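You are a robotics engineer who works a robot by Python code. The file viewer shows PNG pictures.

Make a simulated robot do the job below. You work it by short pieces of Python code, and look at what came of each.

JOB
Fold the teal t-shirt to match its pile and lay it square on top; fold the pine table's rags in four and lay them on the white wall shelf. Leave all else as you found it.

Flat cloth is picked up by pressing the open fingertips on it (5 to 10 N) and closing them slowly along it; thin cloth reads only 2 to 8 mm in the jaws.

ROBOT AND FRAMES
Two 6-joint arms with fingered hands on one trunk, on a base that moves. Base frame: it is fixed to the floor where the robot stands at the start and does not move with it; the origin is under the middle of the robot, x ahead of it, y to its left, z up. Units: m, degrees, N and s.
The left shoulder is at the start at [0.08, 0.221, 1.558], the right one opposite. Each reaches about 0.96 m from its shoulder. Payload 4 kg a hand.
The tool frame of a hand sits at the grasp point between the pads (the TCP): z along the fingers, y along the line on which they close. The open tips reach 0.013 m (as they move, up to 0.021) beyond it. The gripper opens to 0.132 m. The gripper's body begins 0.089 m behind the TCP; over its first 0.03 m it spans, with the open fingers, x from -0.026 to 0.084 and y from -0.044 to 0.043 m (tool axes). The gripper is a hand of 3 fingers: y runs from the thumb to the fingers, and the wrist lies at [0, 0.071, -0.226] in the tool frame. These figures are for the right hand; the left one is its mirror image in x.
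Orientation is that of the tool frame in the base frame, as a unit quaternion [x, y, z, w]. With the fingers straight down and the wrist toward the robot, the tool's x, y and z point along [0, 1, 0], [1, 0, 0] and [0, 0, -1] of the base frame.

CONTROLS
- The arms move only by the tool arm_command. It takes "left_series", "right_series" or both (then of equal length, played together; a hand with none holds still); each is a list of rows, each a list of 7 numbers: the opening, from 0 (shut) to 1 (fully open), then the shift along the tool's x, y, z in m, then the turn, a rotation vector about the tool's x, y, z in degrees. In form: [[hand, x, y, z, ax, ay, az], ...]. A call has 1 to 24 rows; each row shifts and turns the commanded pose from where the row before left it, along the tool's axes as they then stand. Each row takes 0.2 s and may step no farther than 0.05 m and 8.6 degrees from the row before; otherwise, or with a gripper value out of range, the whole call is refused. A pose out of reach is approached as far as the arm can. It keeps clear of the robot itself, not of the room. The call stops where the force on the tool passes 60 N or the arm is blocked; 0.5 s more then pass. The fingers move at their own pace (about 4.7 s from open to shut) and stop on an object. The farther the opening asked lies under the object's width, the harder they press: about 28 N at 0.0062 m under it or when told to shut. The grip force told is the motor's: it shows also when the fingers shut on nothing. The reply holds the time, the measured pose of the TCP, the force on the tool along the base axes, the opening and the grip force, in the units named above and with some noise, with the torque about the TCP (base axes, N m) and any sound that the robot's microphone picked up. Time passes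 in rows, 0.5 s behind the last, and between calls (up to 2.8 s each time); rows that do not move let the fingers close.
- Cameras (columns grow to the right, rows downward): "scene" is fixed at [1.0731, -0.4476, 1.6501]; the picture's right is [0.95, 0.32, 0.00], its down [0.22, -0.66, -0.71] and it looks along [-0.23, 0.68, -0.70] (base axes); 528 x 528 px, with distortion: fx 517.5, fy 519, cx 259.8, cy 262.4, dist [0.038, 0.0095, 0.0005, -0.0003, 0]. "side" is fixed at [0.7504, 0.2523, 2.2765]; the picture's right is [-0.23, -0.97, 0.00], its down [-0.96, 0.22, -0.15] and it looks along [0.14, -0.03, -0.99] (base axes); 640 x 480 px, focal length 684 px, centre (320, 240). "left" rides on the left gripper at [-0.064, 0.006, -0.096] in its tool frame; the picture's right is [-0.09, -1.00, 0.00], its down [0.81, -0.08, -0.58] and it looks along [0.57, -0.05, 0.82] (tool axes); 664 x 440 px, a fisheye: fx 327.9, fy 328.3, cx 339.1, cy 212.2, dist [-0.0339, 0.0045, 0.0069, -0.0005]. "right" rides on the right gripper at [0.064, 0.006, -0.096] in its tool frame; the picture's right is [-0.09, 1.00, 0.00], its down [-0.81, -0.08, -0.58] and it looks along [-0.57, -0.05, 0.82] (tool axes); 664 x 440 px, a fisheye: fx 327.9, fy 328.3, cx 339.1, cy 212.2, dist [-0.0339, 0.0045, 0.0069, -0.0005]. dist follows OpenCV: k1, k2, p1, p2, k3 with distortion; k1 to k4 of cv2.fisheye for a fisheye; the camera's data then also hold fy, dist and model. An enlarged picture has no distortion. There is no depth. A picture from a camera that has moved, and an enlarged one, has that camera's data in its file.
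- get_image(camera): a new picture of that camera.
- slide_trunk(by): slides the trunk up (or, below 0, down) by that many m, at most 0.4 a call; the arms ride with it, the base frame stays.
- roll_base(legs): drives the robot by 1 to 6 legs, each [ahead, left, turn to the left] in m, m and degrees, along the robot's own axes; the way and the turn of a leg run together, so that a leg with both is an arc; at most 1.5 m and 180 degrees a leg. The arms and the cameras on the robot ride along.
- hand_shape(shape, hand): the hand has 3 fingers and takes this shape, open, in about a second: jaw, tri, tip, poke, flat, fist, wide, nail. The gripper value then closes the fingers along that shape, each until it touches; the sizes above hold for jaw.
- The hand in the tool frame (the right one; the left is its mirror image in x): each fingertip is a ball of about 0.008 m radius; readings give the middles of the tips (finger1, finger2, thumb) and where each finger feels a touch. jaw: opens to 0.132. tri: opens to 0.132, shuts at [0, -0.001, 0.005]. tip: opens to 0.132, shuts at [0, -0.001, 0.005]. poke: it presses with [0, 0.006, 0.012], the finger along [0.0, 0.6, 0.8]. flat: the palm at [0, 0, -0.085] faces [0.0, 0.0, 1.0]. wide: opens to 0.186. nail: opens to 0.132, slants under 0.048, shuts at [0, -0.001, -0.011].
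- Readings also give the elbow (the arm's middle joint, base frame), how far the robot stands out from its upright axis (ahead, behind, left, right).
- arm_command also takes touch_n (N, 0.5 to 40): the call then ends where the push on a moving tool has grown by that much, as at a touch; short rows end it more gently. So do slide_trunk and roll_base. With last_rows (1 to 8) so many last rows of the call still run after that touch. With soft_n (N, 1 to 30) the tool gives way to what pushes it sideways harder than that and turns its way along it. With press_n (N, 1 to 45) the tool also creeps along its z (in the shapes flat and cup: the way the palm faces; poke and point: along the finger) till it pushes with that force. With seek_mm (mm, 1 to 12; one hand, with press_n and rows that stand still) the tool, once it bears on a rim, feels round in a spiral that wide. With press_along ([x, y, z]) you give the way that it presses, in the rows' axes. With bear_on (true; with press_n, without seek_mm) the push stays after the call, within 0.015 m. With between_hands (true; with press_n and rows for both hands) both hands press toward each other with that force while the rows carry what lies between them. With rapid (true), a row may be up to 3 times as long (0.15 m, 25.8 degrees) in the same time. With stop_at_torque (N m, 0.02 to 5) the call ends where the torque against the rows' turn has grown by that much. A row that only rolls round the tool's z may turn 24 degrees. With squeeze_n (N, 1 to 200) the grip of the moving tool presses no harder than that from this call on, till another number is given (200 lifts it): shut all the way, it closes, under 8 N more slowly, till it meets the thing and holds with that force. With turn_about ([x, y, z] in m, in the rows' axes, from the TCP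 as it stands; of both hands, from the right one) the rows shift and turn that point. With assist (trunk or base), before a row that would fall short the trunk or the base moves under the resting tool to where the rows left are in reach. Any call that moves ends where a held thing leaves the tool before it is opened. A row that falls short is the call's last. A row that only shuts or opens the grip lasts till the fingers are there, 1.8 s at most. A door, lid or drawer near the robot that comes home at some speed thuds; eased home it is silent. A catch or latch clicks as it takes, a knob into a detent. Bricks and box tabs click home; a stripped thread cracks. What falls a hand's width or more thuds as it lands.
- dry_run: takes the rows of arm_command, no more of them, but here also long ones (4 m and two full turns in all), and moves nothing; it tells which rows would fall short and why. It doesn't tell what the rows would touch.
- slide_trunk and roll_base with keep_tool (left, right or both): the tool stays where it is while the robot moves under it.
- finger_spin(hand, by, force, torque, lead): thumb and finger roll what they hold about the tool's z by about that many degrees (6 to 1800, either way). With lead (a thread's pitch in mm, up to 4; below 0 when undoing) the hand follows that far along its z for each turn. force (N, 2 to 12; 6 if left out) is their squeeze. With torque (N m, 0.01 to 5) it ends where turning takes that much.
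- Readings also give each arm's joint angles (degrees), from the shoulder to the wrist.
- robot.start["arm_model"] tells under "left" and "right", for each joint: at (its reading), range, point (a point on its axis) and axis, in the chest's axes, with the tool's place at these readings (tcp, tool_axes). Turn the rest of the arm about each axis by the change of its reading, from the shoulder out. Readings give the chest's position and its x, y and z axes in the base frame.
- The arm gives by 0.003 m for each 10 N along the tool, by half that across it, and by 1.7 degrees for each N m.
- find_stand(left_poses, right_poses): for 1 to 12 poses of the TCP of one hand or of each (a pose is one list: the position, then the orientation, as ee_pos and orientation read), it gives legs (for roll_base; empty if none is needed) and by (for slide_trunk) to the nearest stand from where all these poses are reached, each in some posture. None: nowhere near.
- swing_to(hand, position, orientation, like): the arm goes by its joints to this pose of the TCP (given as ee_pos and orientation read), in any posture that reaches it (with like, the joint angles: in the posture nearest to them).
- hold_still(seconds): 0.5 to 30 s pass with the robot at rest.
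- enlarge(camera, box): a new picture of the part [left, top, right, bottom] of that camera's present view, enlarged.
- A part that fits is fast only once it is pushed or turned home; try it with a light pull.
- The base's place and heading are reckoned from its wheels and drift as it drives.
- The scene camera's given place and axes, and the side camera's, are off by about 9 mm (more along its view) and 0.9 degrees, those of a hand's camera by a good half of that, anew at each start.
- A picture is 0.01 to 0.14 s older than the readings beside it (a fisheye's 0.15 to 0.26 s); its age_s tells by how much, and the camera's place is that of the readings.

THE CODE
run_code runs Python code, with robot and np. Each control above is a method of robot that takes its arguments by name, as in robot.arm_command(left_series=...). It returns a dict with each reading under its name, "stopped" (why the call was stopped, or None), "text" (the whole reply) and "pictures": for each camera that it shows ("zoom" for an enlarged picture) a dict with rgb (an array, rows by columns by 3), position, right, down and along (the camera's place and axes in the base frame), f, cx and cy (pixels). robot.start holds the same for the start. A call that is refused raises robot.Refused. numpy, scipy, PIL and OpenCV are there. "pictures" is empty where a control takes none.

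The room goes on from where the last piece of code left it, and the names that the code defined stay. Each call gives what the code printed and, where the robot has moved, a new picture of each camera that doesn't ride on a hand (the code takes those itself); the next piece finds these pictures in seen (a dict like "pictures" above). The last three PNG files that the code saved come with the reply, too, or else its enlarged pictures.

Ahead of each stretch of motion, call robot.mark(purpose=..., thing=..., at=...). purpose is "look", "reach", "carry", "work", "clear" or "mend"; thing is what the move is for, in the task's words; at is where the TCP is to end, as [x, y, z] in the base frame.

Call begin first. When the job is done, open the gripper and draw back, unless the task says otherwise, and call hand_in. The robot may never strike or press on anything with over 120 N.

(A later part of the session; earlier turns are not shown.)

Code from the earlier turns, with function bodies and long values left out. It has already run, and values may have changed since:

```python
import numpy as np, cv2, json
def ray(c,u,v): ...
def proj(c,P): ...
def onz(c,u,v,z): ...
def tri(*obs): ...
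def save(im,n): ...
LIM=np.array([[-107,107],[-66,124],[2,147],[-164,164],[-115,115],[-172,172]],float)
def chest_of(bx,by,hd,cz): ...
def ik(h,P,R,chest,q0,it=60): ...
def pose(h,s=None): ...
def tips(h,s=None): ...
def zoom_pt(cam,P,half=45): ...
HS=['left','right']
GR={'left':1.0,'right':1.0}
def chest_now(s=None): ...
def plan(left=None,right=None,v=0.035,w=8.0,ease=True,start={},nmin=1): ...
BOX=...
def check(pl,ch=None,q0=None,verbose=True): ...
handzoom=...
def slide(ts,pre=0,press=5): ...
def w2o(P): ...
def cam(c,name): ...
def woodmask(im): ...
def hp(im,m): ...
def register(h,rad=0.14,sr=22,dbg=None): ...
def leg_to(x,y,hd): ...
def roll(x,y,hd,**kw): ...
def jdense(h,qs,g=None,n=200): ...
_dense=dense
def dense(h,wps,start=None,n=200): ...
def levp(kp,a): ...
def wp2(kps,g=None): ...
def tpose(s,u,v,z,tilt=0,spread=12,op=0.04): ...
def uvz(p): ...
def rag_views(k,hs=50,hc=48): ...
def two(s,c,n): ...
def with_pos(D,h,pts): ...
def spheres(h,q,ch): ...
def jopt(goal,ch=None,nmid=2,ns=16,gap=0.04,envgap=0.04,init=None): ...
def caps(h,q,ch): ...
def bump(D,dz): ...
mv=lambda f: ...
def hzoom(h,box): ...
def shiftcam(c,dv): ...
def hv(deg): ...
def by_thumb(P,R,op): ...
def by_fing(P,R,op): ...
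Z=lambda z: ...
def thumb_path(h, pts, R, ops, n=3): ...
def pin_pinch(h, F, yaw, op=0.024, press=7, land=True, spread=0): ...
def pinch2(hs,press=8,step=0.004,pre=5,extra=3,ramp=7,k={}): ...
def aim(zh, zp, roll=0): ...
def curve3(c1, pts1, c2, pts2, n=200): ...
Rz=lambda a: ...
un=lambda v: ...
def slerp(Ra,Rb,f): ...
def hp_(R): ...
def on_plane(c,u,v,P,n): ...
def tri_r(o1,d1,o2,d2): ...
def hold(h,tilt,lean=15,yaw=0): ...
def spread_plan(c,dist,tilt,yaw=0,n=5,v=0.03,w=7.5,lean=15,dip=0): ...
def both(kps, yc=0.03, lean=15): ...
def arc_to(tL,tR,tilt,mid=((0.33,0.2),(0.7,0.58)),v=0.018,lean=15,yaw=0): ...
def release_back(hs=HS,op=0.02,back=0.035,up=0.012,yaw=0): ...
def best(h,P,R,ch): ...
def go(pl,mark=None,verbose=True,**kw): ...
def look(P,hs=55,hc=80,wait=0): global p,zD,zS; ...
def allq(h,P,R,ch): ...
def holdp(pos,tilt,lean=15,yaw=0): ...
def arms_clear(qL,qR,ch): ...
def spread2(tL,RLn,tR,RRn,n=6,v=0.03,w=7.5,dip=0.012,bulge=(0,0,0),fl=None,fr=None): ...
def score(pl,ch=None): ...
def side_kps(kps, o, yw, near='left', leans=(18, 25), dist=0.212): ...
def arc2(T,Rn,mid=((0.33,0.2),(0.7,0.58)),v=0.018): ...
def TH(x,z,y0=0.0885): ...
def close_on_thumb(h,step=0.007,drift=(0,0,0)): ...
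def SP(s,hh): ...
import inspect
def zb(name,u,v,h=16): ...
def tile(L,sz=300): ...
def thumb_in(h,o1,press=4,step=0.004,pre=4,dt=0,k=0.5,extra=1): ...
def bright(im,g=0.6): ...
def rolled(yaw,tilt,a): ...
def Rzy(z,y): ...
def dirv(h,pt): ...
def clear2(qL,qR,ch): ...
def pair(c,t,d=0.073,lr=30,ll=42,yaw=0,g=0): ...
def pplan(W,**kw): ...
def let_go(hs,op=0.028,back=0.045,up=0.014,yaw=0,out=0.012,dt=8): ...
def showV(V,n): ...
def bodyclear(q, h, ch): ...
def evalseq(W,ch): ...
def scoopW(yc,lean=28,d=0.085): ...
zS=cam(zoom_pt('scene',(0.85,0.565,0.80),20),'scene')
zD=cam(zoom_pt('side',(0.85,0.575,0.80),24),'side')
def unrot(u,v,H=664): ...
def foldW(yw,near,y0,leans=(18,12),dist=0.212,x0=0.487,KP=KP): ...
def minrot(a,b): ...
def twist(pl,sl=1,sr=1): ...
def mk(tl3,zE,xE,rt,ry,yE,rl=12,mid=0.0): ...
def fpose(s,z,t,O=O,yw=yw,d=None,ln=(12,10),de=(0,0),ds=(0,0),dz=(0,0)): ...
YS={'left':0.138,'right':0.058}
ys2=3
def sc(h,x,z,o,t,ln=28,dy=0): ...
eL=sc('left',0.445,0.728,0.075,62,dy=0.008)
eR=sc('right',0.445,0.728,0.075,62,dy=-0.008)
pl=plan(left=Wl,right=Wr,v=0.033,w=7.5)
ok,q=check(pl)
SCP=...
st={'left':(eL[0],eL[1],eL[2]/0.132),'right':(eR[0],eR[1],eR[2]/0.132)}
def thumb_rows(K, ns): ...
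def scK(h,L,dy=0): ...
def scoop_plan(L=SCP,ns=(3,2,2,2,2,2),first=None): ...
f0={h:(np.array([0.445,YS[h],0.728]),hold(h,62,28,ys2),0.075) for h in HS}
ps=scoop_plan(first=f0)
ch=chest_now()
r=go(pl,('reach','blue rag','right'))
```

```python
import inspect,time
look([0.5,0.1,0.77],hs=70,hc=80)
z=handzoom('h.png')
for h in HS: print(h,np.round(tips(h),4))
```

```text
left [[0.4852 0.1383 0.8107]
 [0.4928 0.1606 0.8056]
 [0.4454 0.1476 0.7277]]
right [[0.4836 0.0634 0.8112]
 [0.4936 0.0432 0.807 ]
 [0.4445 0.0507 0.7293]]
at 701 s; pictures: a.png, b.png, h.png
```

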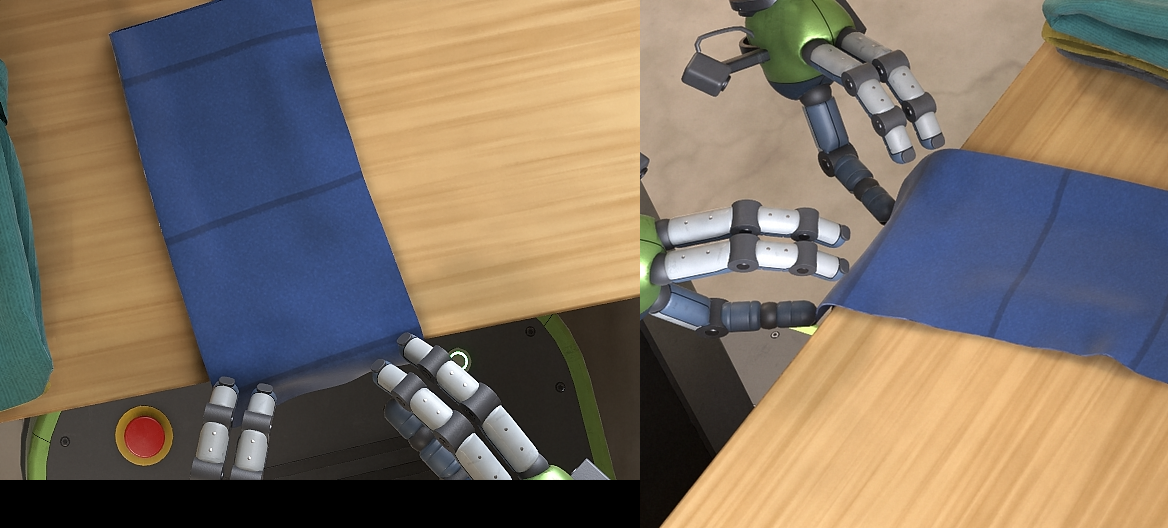

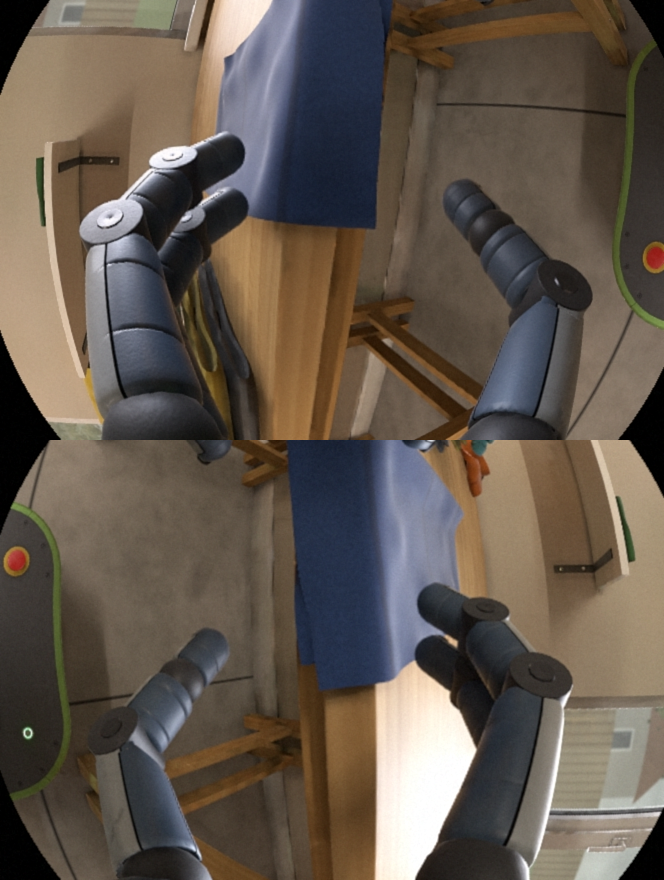

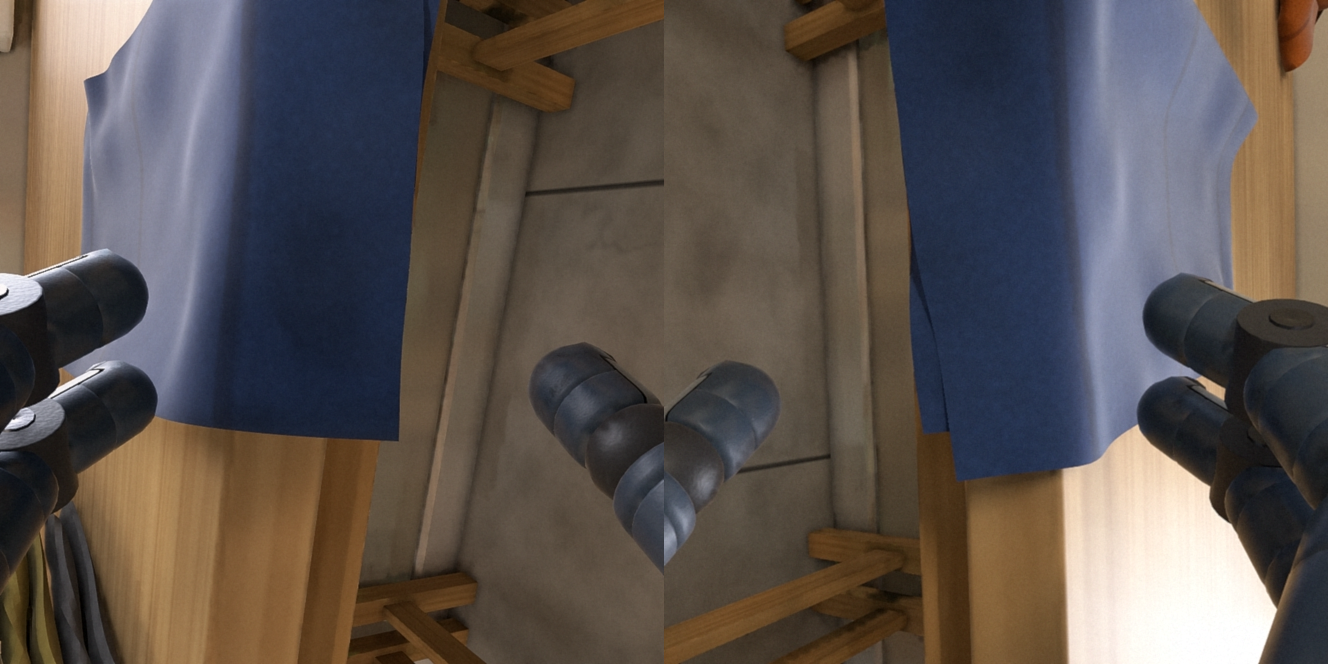

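```python
for h,pts in (('left',[(215,520),(305,520),(315,520),(365,520)]),('right',[(1062-664,540),(968-664,540),(924-664,540)])):
    for u in pts:
        o,d=ray(z[h],*u) if len(inspect.signature(ray).parameters)==3 else ray(z[h],u)
        print(h,u,np.round(o,3),[ (x,round(float(o[2]+d[2]*(x-o[0])/d[0]),4)) for x in (0.497,0.52,0.55)])
```

```text
left (215, 520) [0.366 0.137 0.834] [(0.497, 0.7833), (0.52, 0.7744), (0.55, 0.7627)]
left (305, 520) [0.366 0.137 0.834] [(0.497, 0.7588), (0.52, 0.7456), (0.55, 0.7283)]
left (315, 520) [0.366 0.137 0.834] [(0.497, 0.7558), (0.52, 0.7421), (0.55, 0.7241)]
left (365, 520) [0.366 0.137 0.834] [(0.497, 0.7399), (0.52, 0.7234), (0.55, 0.7018)]
right (398, 540) [0.364 0.055 0.839] [(0.497, 0.7788), (0.52, 0.7683), (0.55, 0.7546)]
right (304, 540) [0.364 0.055 0.839] [(0.497, 0.7513), (0.52, 0.7361), (0.55, 0.7162)]
right (260, 540) [0.364 0.055 0.839] [(0.497, 0.7366), (0.52, 0.7188), (0.55, 0.6957)]
at 701 s; pictures: none, as the robot has not moved
```

```python
SCP2=[(0.474,0.729,0.072,64),(0.4865,0.738,0.068,65),(0.4865,0.750,0.064,64),(0.4855,0.762,0.058,62),(0.484,0.775,0.05,60)]
pl=scoop_plan(SCP2,(3,2,2,2,2))
r=go(pl,('reach','blue rag','right'))
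look([0.5,0.1,0.77],hs=70,hc=80)
z=handzoom('h.png')
for h in HS: print(h,np.round(tips(h),4))
```

```text
rows 11 bad [] 0 margin {'left': (26, 1, 10), 'right': (32, 1, 10)} dq {'left': 18, 'right': 7} arms (np.float64(0.026), 'cam', 'cam', 2) env (np.float64(0.055), 'R', 'palm', 'table', 4) qend {'left': [-45, -40, 100, 5, -34, 22], 'right': [-58, -34, 98, -1, -38, 34]}
t 704.9 stopped None
  left [0.4992 0.1405 0.8068] F [0.9, 2.8, -1.6] open 0.0498 ff 0.1 q [-46.0, -39.8, 0.0, 100.3, 3.2, -34.3, 24.7]
  right [0.499  0.0566 0.8065] F [1.1, 2.3, -2.2] open 0.0502 ff 0.1 q [-59.2, -33.9, 0.0, 98.3, -2.0, -38.2, 35.6]
  >> ["left joints allow a turn about the tool's z of: [130.0, -60.0]", "right joints allow a turn about the tool's z of: [110.0, -220.0]"]
left [[0.5151 0.1283 0.8356]
 [0.5239 0.1501 0.8297]
 [0.4855 0.1386 0.7761]]
right [[0.514  0.0701 0.8354]
 [0.5245 0.0497 0.8304]
 [0.4849 0.0582 0.7751]]
at 705 s; pictures: scene, side, a.png, b.png, h.png
```

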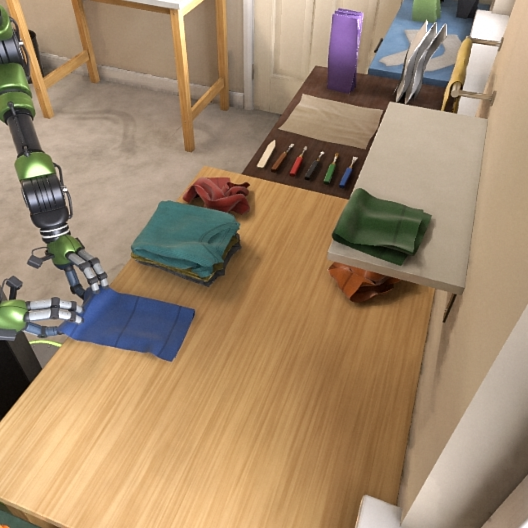

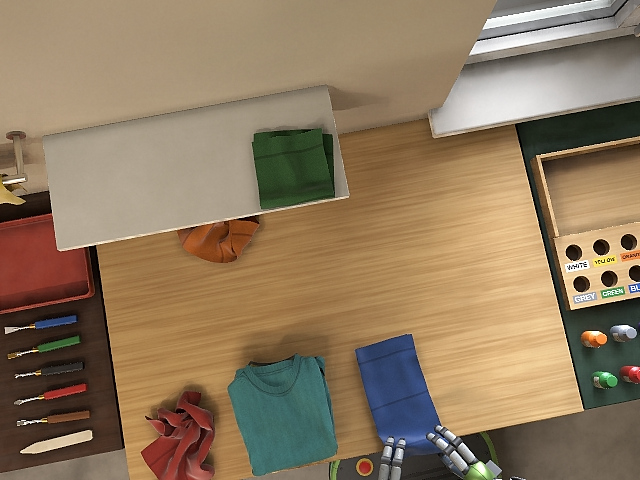

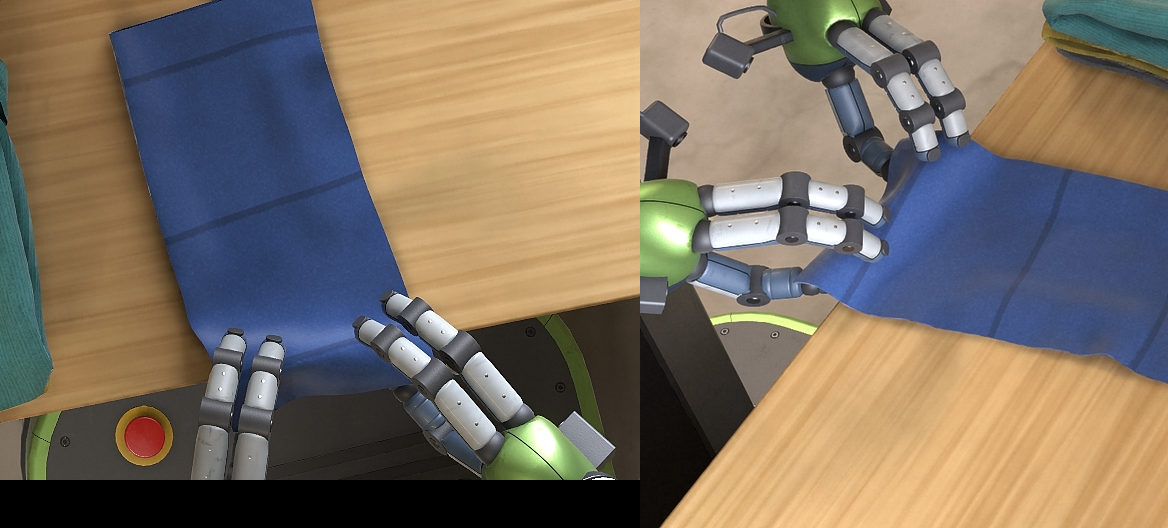

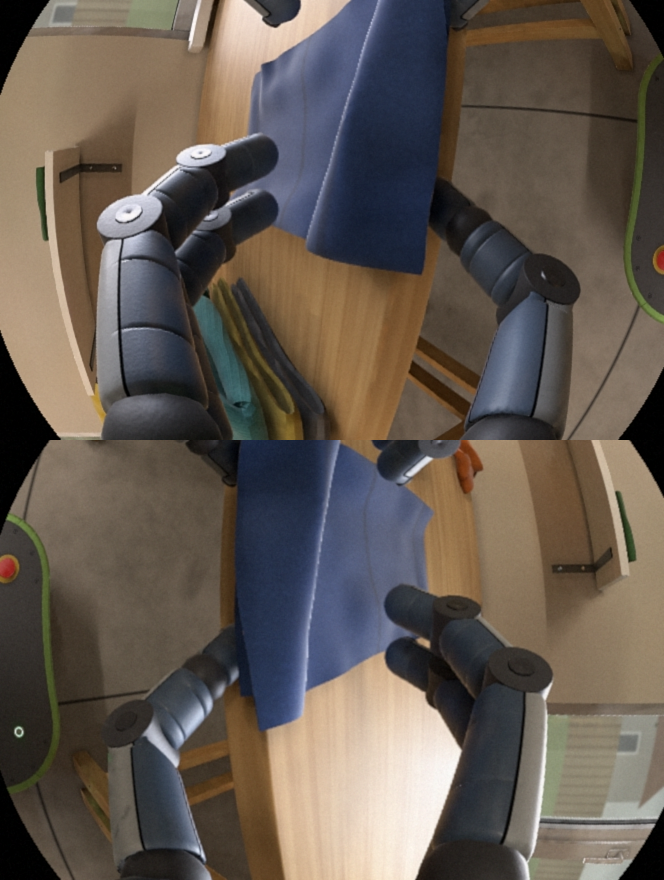

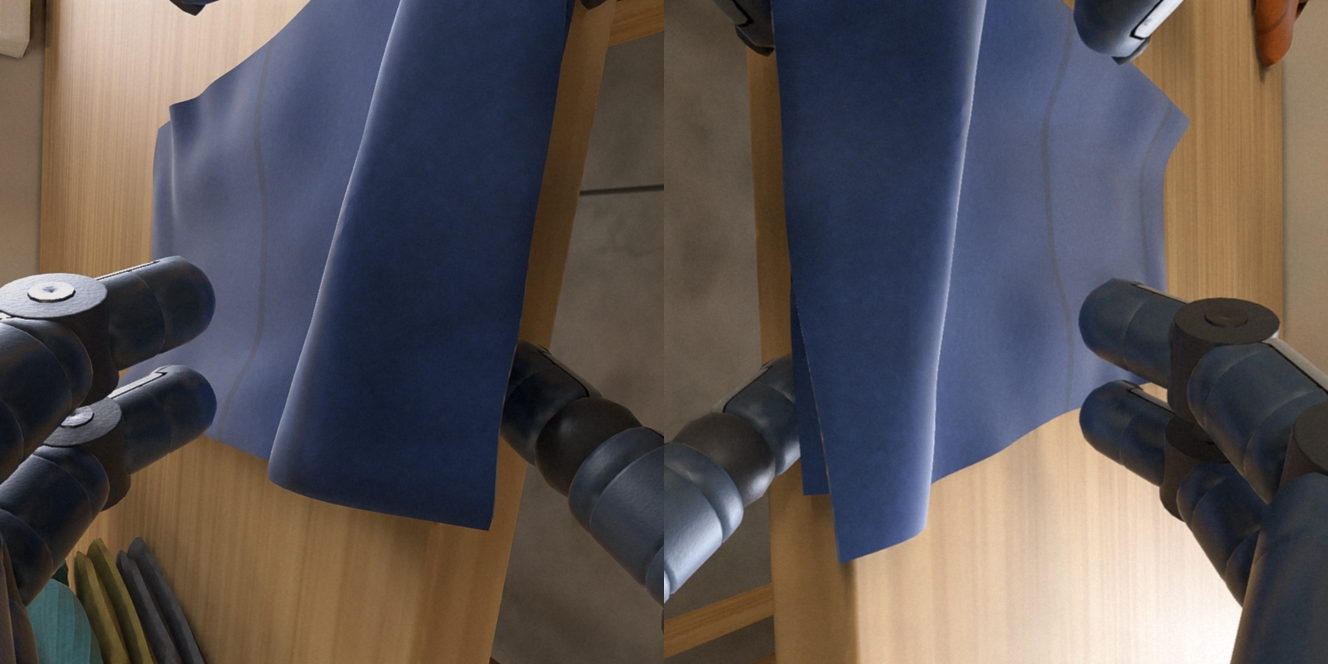

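```python
for h in HS:
    print(h,[np.round(proj(z[h],t),0) for t in tips(h)], np.round(proj(zS,tips(h)[2])),np.round(proj(zD,tips(h)[2])))
zS2=cam(zoom_pt('scene',[0.49,0.06,0.785],30),'scene');zS3=cam(zoom_pt('scene',[0.49,0.14,0.785],30),'scene');save(np.hstack([bright(zS2['rgb']),bright(zS3['rgb'])]),'c.png')
```

```text
left [array([[185., 305.]]), array([[192., 411.]]), array([[520., 393.]])] [[273. 185.]] [[253. 391.]]
right [array([[453., 312.]]), array([[451., 413.]]), array([[123., 387.]])] [[205. 276.]] [[380. 362.]]
at 705 s; pictures: c.png
```

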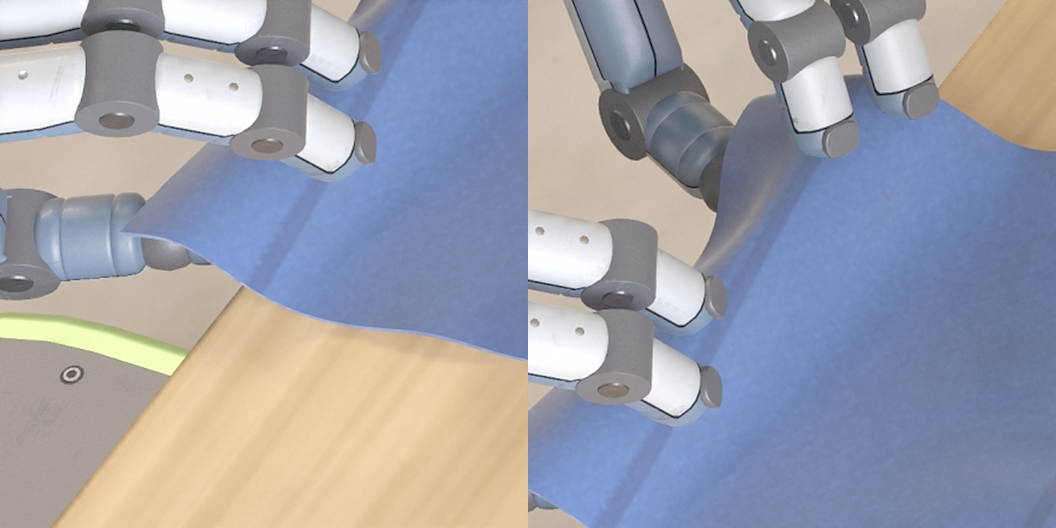

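```python
def ony(c,u,v,y):
    o,d=ray(c,u,v);return o+d*(y-o[1])/d[1]
print('R top corner',tri((z['right'],840-664,562),(zS2,122,232)))
print(curve3(z['right'],[(880-664,548),(926-664,528),(940-664,480),(1000-664,452)],zS2,[(122,232),(160,236),(200,255),(240,285),(290,312),(350,328),(420,333),(527,358)]))
for y in (0.16,0.165,0.17):
    print(y,[np.round(ony(z['left'],u,v,y),4) for u,v in [(490,529),(380,510),(272,480),(268,458)]])
print('L edge',curve3(z['left'],[(497,460),(510,380),(525,260),(545,130)],z['right'],[(800-664,340),(790-664,250),(780-664,120),(775-664,0)]))
```

```text
R top corner (array([0.4736, 0.0292, 0.8001]), [0.0007, 0.0007])
(216, 548) [141. 234.] [0.4803 0.0294 0.8028] 0.0
(262, 528) [194. 252.] [0.4943 0.0293 0.8021] 0.0
(276, 480) [325. 321.] [0.5224 0.0321 0.7844] 0.0
(336, 452) [426. 334.] [0.5479 0.0353 0.7868] 0.0
[[0.4803 0.0294 0.8028]
 [0.4943 0.0293 0.8021]
 [0.5224 0.0321 0.7844]
 [0.5479 0.0353 0.7868]]
0.16 [array([0.4717, 0.16  , 0.7948]), array([0.4851, 0.16  , 0.8082]), array([0.5056, 0.16  , 0.8193]), array([0.5208, 0.16  , 0.8127])]
0.165 [array([0.4815, 0.165 , 0.7834]), array([0.4968, 0.165 , 0.7988]), array([0.5203, 0.165 , 0.8114]), array([0.5378, 0.165 , 0.8039])]
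0.17 [array([0.4914, 0.17  , 0.7719]), array([0.5086, 0.17  , 0.7893]), array([0.5351, 0.17  , 0.8036]), array([0.5547, 0.17  , 0.795 ])]
(497, 460) [111.   9.] [0.5307 0.1674 0.7266] 0.0008
(510, 380) [111.   3.] [0.4919 0.137  0.7718] 0.0003
(525, 260) [111.   7.] [0.4671 0.1161 0.8011] 0.0003
(545, 130) [111.   9.] [0.4529 0.1044 0.8176] 0.0001
L edge [[0.5307 0.1674 0.7266]
 [0.4919 0.137  0.7718]
 [0.4671 0.1161 0.8011]
 [0.4529 0.1044 0.8176]]
at 705 s; pictures: none, as the robot has not moved
```

```python
K={'left':[(0.469,0.789,0.05,60),(0.473,0.7945,0.047,59),(0.489,0.7945,0.042,57)],'right':[(0.477,0.789,0.05,60),(0.480,0.7945,0.047,59),(0.496,0.7945,0.042,57)]}
pl={h:thumb_rows([(tips(h)[2],pose(h)[1],GR[h]*0.132)]+scK(h,K[h]),(3,1,3)) for h in HS}
r=go(pl,('reach','blue rag','right'))
look([0.5,0.1,0.79],hs=70,hc=60)
z=handzoom('h.png')
for h in HS: print(h,np.round(tips(h),4))
```

```text
rows 7 bad [] 0 margin {'left': (24, 1, 2), 'right': (31, 1, 1)} dq {'left': 8, 'right': 4} arms (np.float64(0.026), 'cam', 'cam', 0) env (np.float64(0.068), 'L', 'fing', 'pile', 6) qend {'left': [-37, -40, 105, 12, -42, 12], 'right': [-50, -34, 102, 7, -45, 22]}
t 706.9 stopped None
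  left [0.5023 0.1406 0.8219] F [0.2, 2.6, -0.8] open 0.0414 ff 0.0 q [-38.4, -40.7, 0.0, 104.7, 11.3, -40.5, 13.1]
  right [0.5097 0.0571 0.8222] F [1.0, 2.2, -1.6] open 0.0437 ff 0.0 q [-52.0, -34.1, 0.0, 102.6, 5.7, -44.1, 24.3]
  >> ["left joints allow a turn about the tool's z of: [160.0, -60.0]", "right joints allow a turn about the tool's z of: [120.0, -220.0]"]
left [[0.5181 0.128  0.8463]
 [0.5265 0.1497 0.84  ]
 [0.4887 0.1385 0.7948]]
right [[0.5237 0.0705 0.8475]
 [0.5345 0.0494 0.8409]
 [0.4963 0.0588 0.7949]]
at 707 s; pictures: scene, side, a.png, b.png, h.png
```

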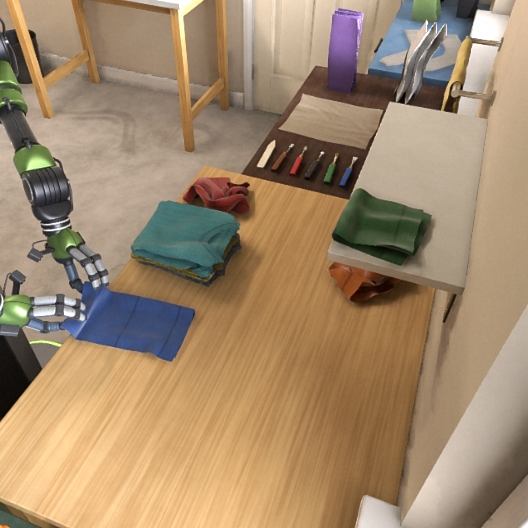

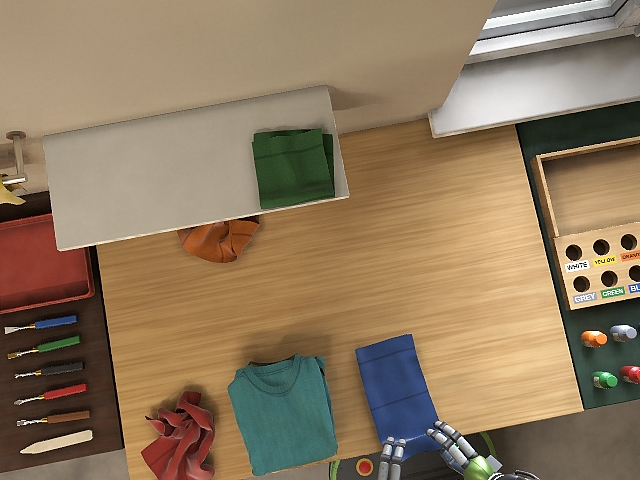

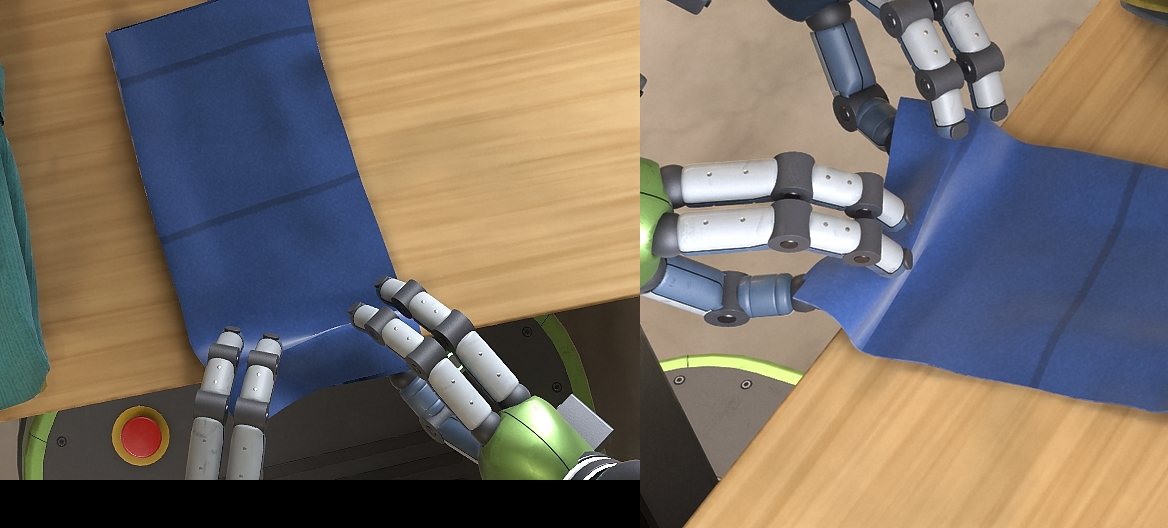

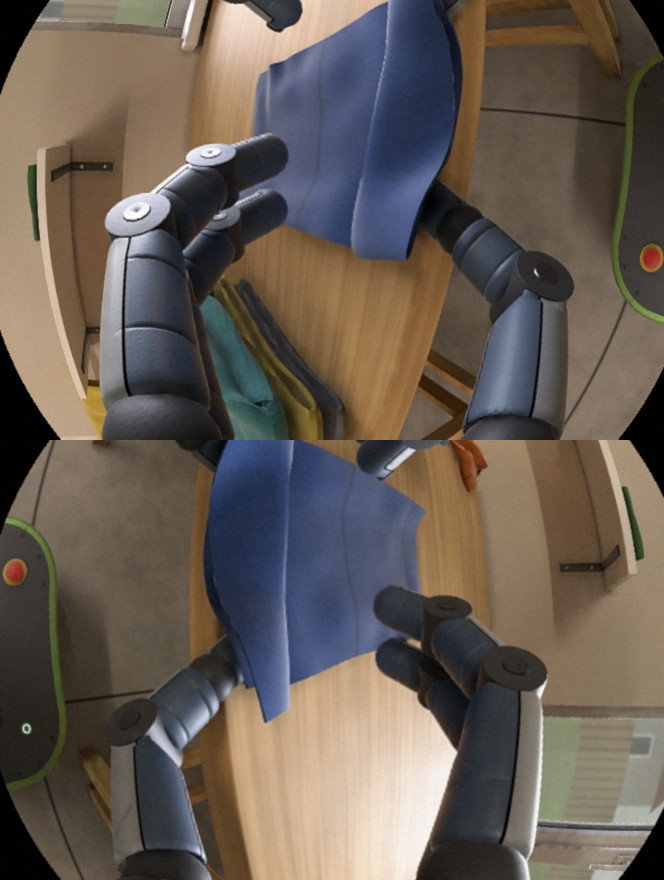

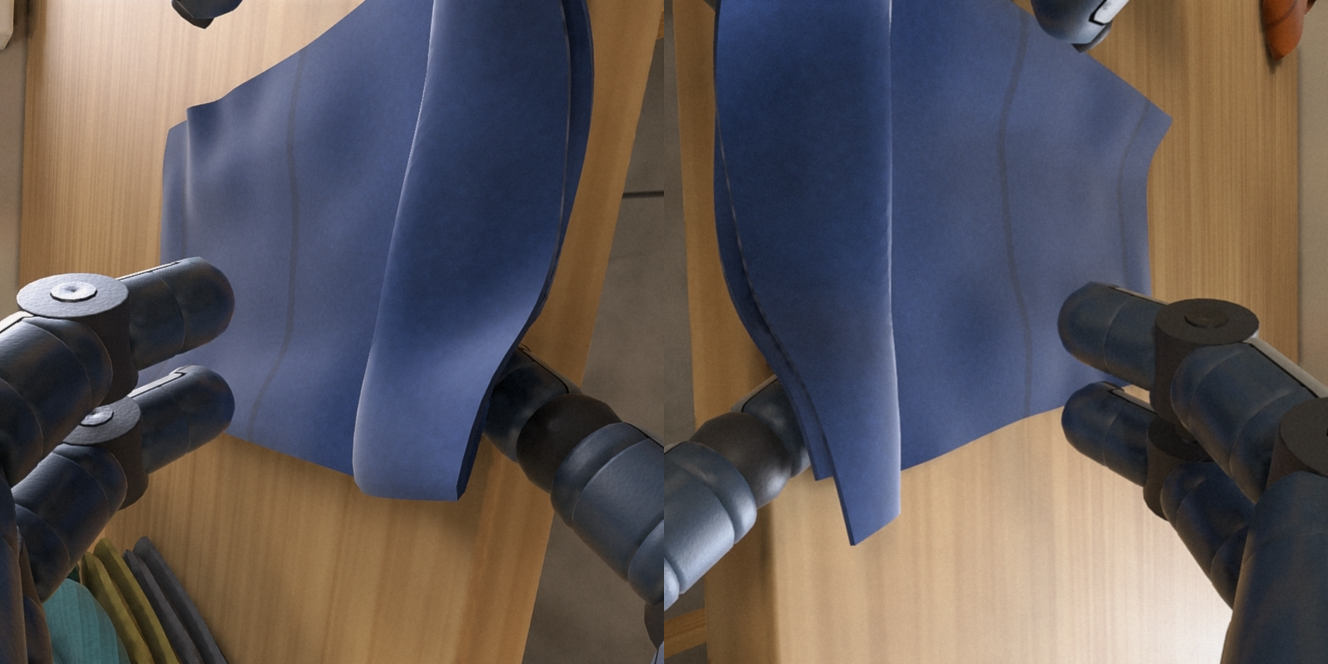

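```python
for h,pts in (('left',[(490,390),(500,360),(460,498),(357,492)]),('right',[(790-664,390),(797-664,375),(852-664,545),(899-664,512)])):
    t=tips(h)[2];print(h,t)
    for u,v in pts:
        o,d=ray(z[h],u,v);print((u,v),[np.round(o+d*(x-o[0])/d[0],4) for x in (0.46,0.47,0.48)])
print('L corner',tri((z['left'],460,498),(zS,901-640,97)))
print('R corner',tri((z['right'],852-664,545),(zS,795-640,299)))
print(curve3(zS,[(897-640,120),(890-640,150),(888-640,185)],z['left'],[(460,498),(470,440),(490,380),(520,335),(548,280),(562,200),(567,100)]))
print(curve3(zD,[(275,414),(300,397),(340,382),(380,374)],z['right'],[(852-664,545),(830-664,460),(800-664,385),(760-664,315),(735-664,220),(720-664,100),(718-664,0)]))
```

```text
left [0.4887 0.1385 0.7948]
(490, 390) [array([0.46  , 0.1339, 0.834 ]), array([0.47  , 0.1354, 0.8219]), array([0.48  , 0.1369, 0.8098])]
(500, 360) [array([0.46  , 0.1301, 0.8331]), array([0.47  , 0.1309, 0.8207]), array([0.48  , 0.1316, 0.8084])]
(460, 498) [array([0.46  , 0.1476, 0.8364]), array([0.47  , 0.1518, 0.8248]), array([0.48  , 0.1561, 0.8131])]
(357, 492) [array([0.46  , 0.1454, 0.853 ]), array([0.47  , 0.1493, 0.8447]), array([0.48  , 0.1532, 0.8364])]
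right [0.4963 0.0588 0.7949]
(126, 390) [array([0.46  , 0.0603, 0.8388]), array([0.47  , 0.0596, 0.8252]), array([0.48  , 0.0589, 0.8116])]
(133, 375) [array([0.46  , 0.062 , 0.8402]), array([0.47  , 0.0617, 0.827 ]), array([0.48  , 0.0614, 0.8138])]
(188, 545) [array([0.46  , 0.0433, 0.8476]), array([0.47  , 0.0388, 0.8361]), array([0.48  , 0.0342, 0.8246])]
(235, 512) [array([0.46  , 0.0479, 0.855 ]), array([0.47  , 0.0443, 0.8452]), array([0.48  , 0.0408, 0.8353])]
L corner (array([0.472 , 0.1525, 0.8222]), [0.0003, 0.0003])
R corner (array([0.4891, 0.0312, 0.8148]), [0.001, 0.001])
(257, 120) [476. 422.] [0.4753 0.1415 0.8176] 0.0
(250, 150) [512. 347.] [0.4771 0.129  0.8094] 0.0
(248, 185) [548. 280.] [0.4807 0.1167 0.798 ] 0.0
[[0.4753 0.1415 0.8176]
 [0.4771 0.129  0.8094]
 [0.4807 0.1167 0.798 ]]
(275, 414) [54.  0.] [0.4762 0.1262 0.8023] 0.0034
(300, 397) [56. 86.] [0.4796 0.1113 0.7988] 0.0
(340, 382) [ 77. 244.] [0.4825 0.0853 0.7971] 0.0001
(380, 374) [129. 373.] [0.4837 0.0618 0.8077] 0.0001
[[0.4762 0.1262 0.8023]
 [0.4796 0.1113 0.7988]
 [0.4825 0.0853 0.7971]
 [0.4837 0.0618 0.8077]]
at 707 s; pictures: none, as the robot has not moved
```

```python
pl={**close_on_thumb('left',step=0.0071,drift=(0.005,0,0)),**close_on_thumb('right',step=0.0071,drift=(0.009,0,0))}
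print([len(pl[h]) for h in HS])
r=go(pl,('reach','blue rag','right'))
look([0.5,0.1,0.79],hs=70,hc=60)
z=handzoom('h.png')
for h in HS: print(h,np.round(tips(h),4))
```

```text
[8, 8]
rows 8 bad [] 0 margin {'left': (26, 1, 0), 'right': (32, 1, 0)} dq {'left': 3, 'right': 2} arms (np.float64(0.027), 'cam', 'cam', 0) env (np.float64(0.067), 'L', 'fing', 'pile', 0) qend {'left': [-40, -39, 101, 11, -38, 14], 'right': [-52, -33, 99, 6, -42, 23]}
t 709.0 stopped None
  left [0.4961 0.1407 0.8044] F [0.6, 2.7, -0.5] open 0.0 ff 20.6 q [-41.7, -39.8, 0.0, 101.0, 9.9, -37.1, 16.7]
  right [0.5077 0.0571 0.8045] F [1.0, 1.9, -1.1] open 0.0 ff 27.8 q [-52.8, -32.9, 0.0, 98.8, 5.5, -41.3, 25.0]
  >> ["left joints allow a turn about the tool's z of: [130.0, -60.0]", "right joints allow a turn about the tool's z of: [120.0, -220.0]"]
left [[0.4998 0.1271 0.808 ]
 [0.5085 0.149  0.8024]
 [0.4935 0.1383 0.7919]]
right [[0.5108 0.0711 0.8108]
 [0.5218 0.0511 0.8033]
 [0.5055 0.0596 0.7931]]
at 710 s; pictures: scene, side, a.png, b.png, h.png
```

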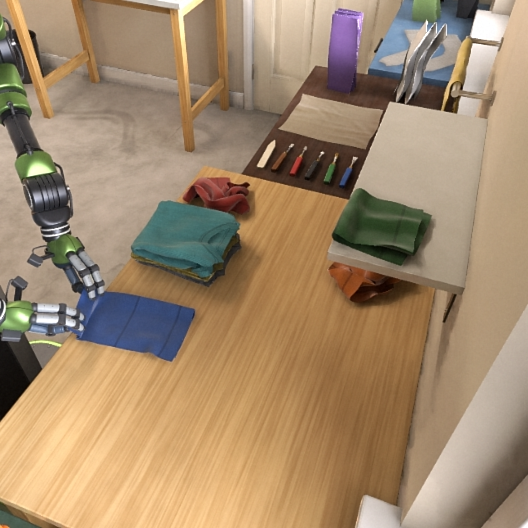

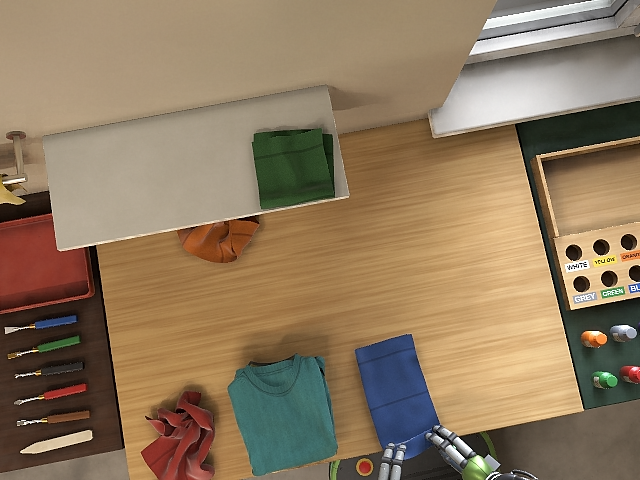

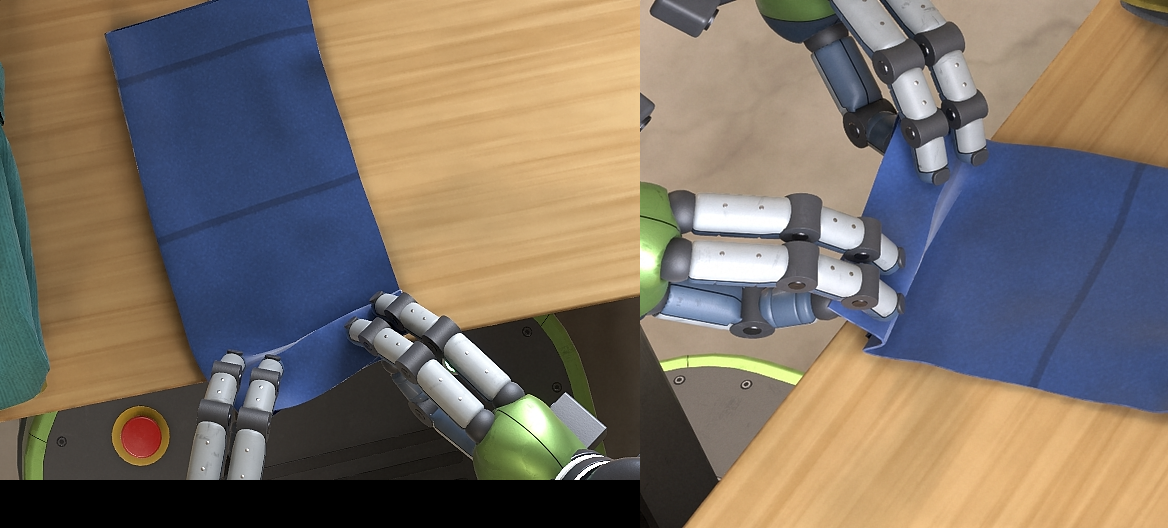

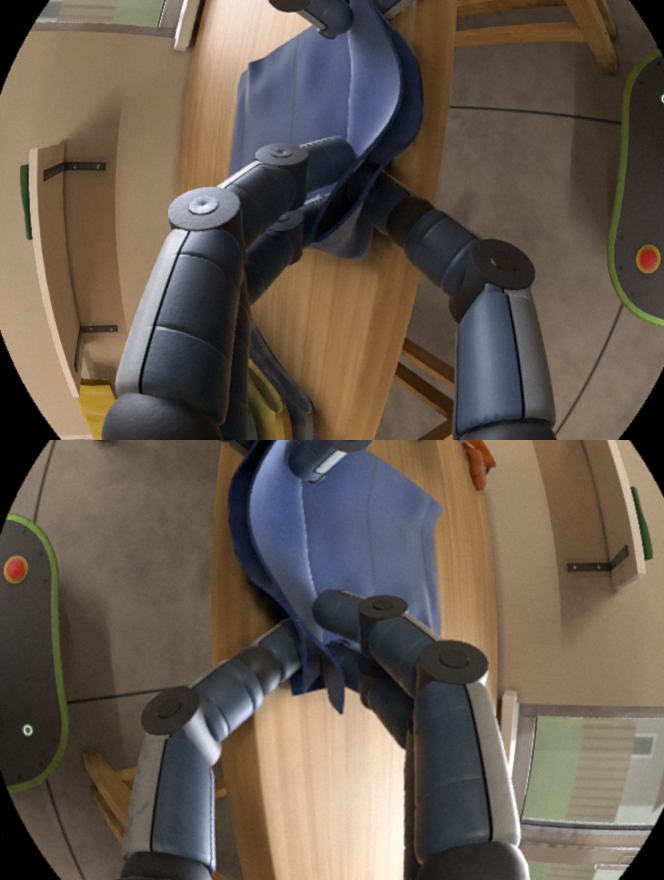

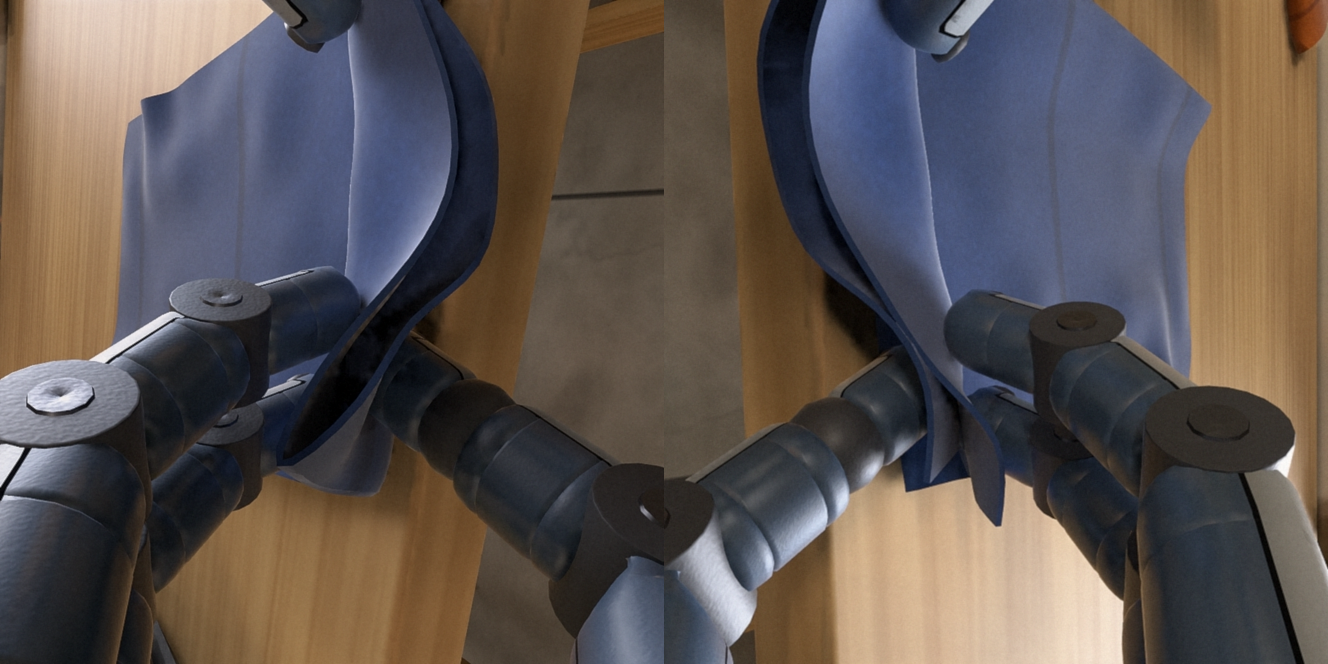

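```python
print(BOX)
print([l for l in r['text'].split('\n') if 'stands' in l or 'robot x' in l or 'chest' in l or 'trunk' in l])
zl=hzoom('left',[380,220,664,440]);zr=hzoom('right',[0,220,284,440]);save(np.hstack([bright(zl['rgb']),bright(zr['rgb'])]),'c.png');print(zl['rgb'].shape)
```

```text
{'shelf': ([0.988, 0.132, 1.07], [1.25, 0.66, 1.091]), 'table': ([0.5, -0.27, 0.7], [1.2, 0.71, 0.78]), 'wall': ([1.19, -1, 0], [2, 2, 3]), 'sill': ([1.1, -1, 0.8], [1.3, -0.06, 0.93]), 'pile': ([0.515, 0.24, 0.7], [0.745, 0.45, 0.842]), 'red': ([0.52, 0.49, 0.7], [0.72, 0.67, 0.85]), 'green': ([0.99, 0.14, 1.09], [1.135, 0.3, 1.112])}
['trunk travel left (down, up): [-0.734, 0.106]', 'robot x, y, heading: [0.2323, 0.0647, 0.1]', 'stands out: [0.3, 0.29, 0.44, 0.44]', 'chest position: [0.2289, 0.0666, 1.4818]', 'chest axes: [[1.0, -0.0007, 0.0], [0.0007, 1.0, -0.0001], [0.0, 0.0001, 1.0]]']
(664, 664, 3)
at 710 s; pictures: c.png
```

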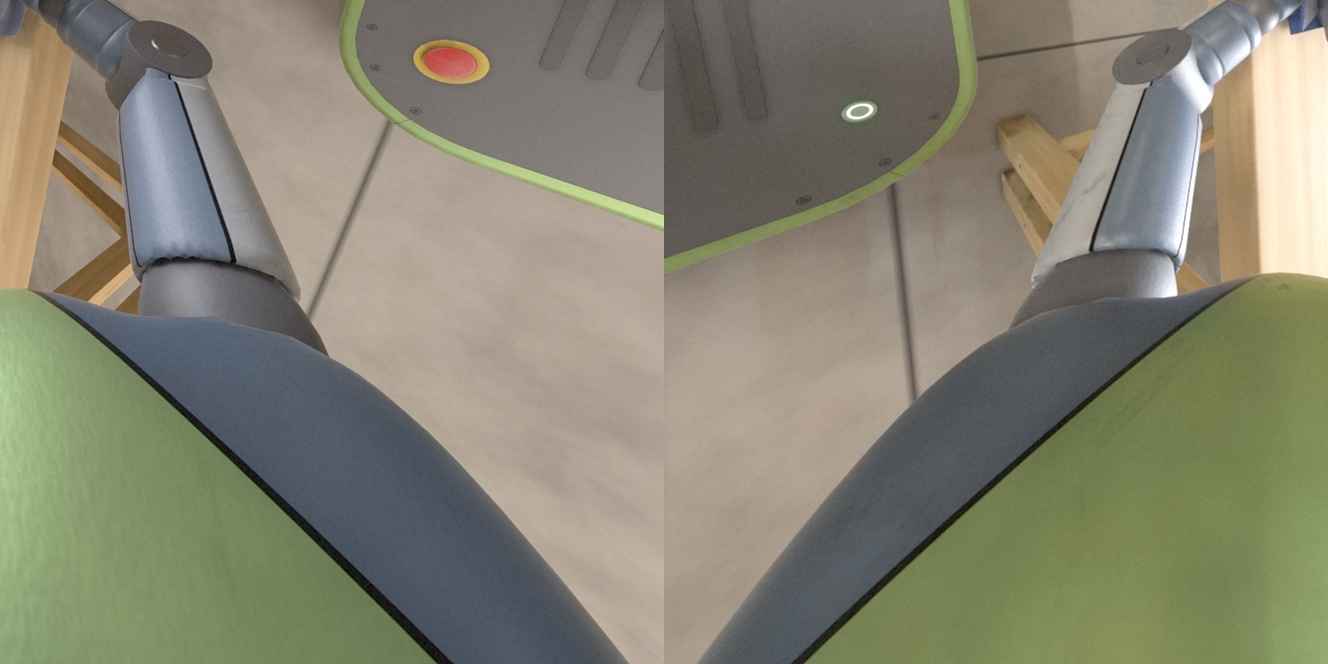

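```python
print('R foot',onz(zr,1000-664,140,0),onz(zr,1030-664,120,0),'next table foot',onz(zr,1003-664,190,0))
E=tri((zl,452,62),(seen['side'] if 'side' in seen else None,365,467)) if 'side' in seen else None
sd=cam(robot.get_image(camera='side')['pictures']['side'],'side')
E=tri((zl,452,62),(sd,365,467));print('estop',E)
zb=E[0][2]-0.02
print([np.round(onz(zl,u,v,zb),3) for u,v in [(340,20),(345,70),(400,125),(520,175),(660,228)]])
print([np.round(onz(zr,u-664,v,zb),3) for u,v in [(975,30),(965,120),(890,183),(780,230),(666,270)]])
print('L trestle leg',[[np.round(onz(zl,u,v,zz),3) for zz in (0,0.1,0.2,0.3)] for u,v in [(120,250),(70,300)]])
```

```text
R foot [ 0.5093 -0.2499  0.    ] [ 0.554  -0.2292  0.    ] next table foot [ 0.504  -0.3502  0.    ]
estop (array([0.3783, 0.1968, 0.2704]), [0.0015, 0.0015])
[array([0.468, 0.177, 0.25 ]), array([0.45 , 0.241, 0.25 ]), array([0.395, 0.289, 0.25 ]), array([0.317, 0.299, 0.25 ]), array([0.253, 0.303, 0.25 ])]
[array([ 0.474, -0.003,  0.25 ]), array([ 0.454, -0.119,  0.25 ]), array([ 0.393, -0.168,  0.25 ]), array([ 0.328, -0.178,  0.25 ]), array([ 0.279, -0.178,  0.25 ])]
L trestle leg [[array([0.793, 1.009, 0.   ]), array([0.749, 0.908, 0.1  ]), array([0.704, 0.807, 0.2  ]), array([0.66 , 0.707, 0.3  ])], [array([0.924, 1.35 , 0.   ]), array([0.864, 1.211, 0.1  ]), array([0.805, 1.071, 0.2  ]), array([0.746, 0.931, 0.3  ])]]
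at 710 s; pictures: none, as the robot has not moved
```

```python
print(ys2,np.linalg.norm(pose('left')[0]-pose('right')[0]),pose('left')[0]-pose('right')[0])
def shelfW(yc,L,d=0.083,lr=28,ll=28,yaw=-2):
    W=[pair((x,yc-(x-1.0)*0.035,z),t,d,lr,ll,yaw) for x,z,t in L];return {'left':[w[0] for w in W],'right':[w[1] for w in W]}
L0=[(0.80,1.30,72),(0.9,1.34,74),(0.99,1.345,72),(1.04,1.31,66),(1.09,1.265,60),(1.13,1.225,54),(1.152,1.195,50),(1.12,1.185,47),(1.07,1.15,45),(1.045,1.12,43)]
for cz in (1.482,1.53,1.575):
    for by in (0.30,0.35):
        for ll,lr in ((28,28),(38,28),(42,34)):
            print(cz,by,ll,lr,evalseq(shelfW(0.39,L0,lr=lr,ll=ll),chest_of(0.335,by,0,cz)))
```

```text
3 0.08440100710299611 [-0.0116  0.0836 -0.0001]
1.482 0.3 28 28 None
1.482 0.3 38 28 None
1.482 0.3 42 34 None
1.482 0.35 28 28 None
1.482 0.35 38 28 None
1.482 0.35 42 34 None
1.53 0.3 28 28 None
1.53 0.3 38 28 None
1.53 0.3 42 34 None
1.53 0.35 28 28 None
1.53 0.35 38 28 None
1.53 0.35 42 34 None
1.575 0.3 28 28 None
1.575 0.3 38 28 None
1.575 0.3 42 34 None
1.575 0.35 28 28 None
1.575 0.35 38 28 (2, 0.047, 0.003, 92)
1.575 0.35 42 34 (2, 0.05, 0.011, 91)
at 710 s; pictures: none, as the robot has not moved
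```

```python
print(LIM.tolist())
def ptmap(yc,by,cz,pts,tilts,ll,lr,bx=0.335,hd=0):
    ch=chest_of(bx,by,hd,cz)
    for x,zz in pts:
        out=[]
        for t in tilts:
            w=pair((x,yc,zz),t,0.083,lr,ll,-2);s=[]
            for h,k in zip(HS,w):
                q,e=ik(h,k[0],k[1],ch,np.array([-10,-30,80,10,-90,0.]));m=np.minimum(q-LIM[:,0],LIM[:,1]-q)
                s.append('--' if e>1.5e-3 else '%d/%d'%(m.min(),m.argmin()))
            out.append('%d:%s'%(t,','.join(s)))
        print((x,zz),'  '.join(out))
for cz in (1.482,1.575):
    print(cz);ptmap(0.39,0.35,cz,[(0.8,1.2),(0.8,1.3),(0.9,1.34),(0.99,1.345),(1.04,1.31),(1.09,1.265),(1.13,1.225),(1.152,1.195),(1.045,1.12)],(43,55,65,75,85,95),35,30)
```

```text
[[-107.0, 107.0], [-66.0, 124.0], [2.0, 147.0], [-164.0, 164.0], [-115.0, 115.0], [-172.0, 172.0]]
1.482
(0.8, 1.2) 43:--,--  55:--,--  65:--,2/2  75:1/2,1/2  85:1/2,3/2  95:4/2,5/2
(0.8, 1.3) 43:--,--  55:--,--  65:--,--  75:--,--  85:--,--  95:--,--
(0.9, 1.34) 43:--,--  55:--,--  65:--,--  75:--,--  85:1/4,4/4  95:6/2,6/2
(0.99, 1.345) 43:--,--  55:--,--  65:--,--  75:--,--  85:7/4,10/4  95:19/4,21/2
(1.04, 1.31) 43:--,--  55:--,--  65:--,--  75:4/4,8/4  85:15/4,19/4  95:28/4,31/2
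(1.09, 1.265) 43:--,--  55:--,0/4  65:4/4,8/4  75:14/4,18/4  85:25/4,30/4  95:37/4,43/4
(1.13, 1.225) 43:--,1/4  55:5/4,9/4  65:13/4,17/4  75:23/4,27/4  85:33/4,38/4  95:45/4,51/4
(1.152, 1.195) 43:5/4,8/4  55:11/4,15/4  65:19/4,23/4  75:28/4,33/4  85:39/4,45/4  95:51/4,57/4
(1.045, 1.12) 43:--,3/4  55:8/4,13/4  65:18/4,23/4  75:29/4,35/4  85:41/4,48/4  95:52/2,50/2
1.575
(0.8, 1.2) 43:--,--  55:1/4,8/4  65:11/2,11/2  75:12/2,12/2  85:14/2,15/2  95:18/2,19/2
(0.8, 1.3) 43:--,--  55:--,--  65:--,1/4  75:0/2,1/2  85:1/2,2/2  95:3/2,5/2
(0.9, 1.34) 43:--,--  55:--,--  65:--,--  75:4/4,8/4  85:12/2,11/2  95:12/2,13/2
(0.99, 1.345) 43:--,--  55:--,--  65:--,1/4  75:8/4,12/4  85:20/4,25/4  95:27/2,26/2
(1.04, 1.31) 43:--,--  55:--,0/4  65:5/4,10/4  75:16/4,21/4  85:28/4,33/4  95:40/2,38/2
(1.09, 1.265) 43:--,2/4  55:6/4,10/4  65:15/4,20/4  75:25/4,31/4  85:37/4,43/4  95:49/4,53/2
(1.13, 1.225) 43:8/4,12/4  55:16/4,20/4  65:24/4,29/4  75:34/4,39/4  85:45/4,52/4  95:57/4,65/4
(1.152, 1.195) 43:17/4,19/4  55:23/4,27/4  65:31/4,35/4  75:40/4,46/4  85:51/4,58/4  95:63/4,67/2
(1.045, 1.12) 43:11/4,16/4  55:21/4,26/4  65:31/4,37/4  75:42/4,49/4  85:54/4,62/2  95:67/4,66/2
at 710 s; pictures: none, as the robot has not moved
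```

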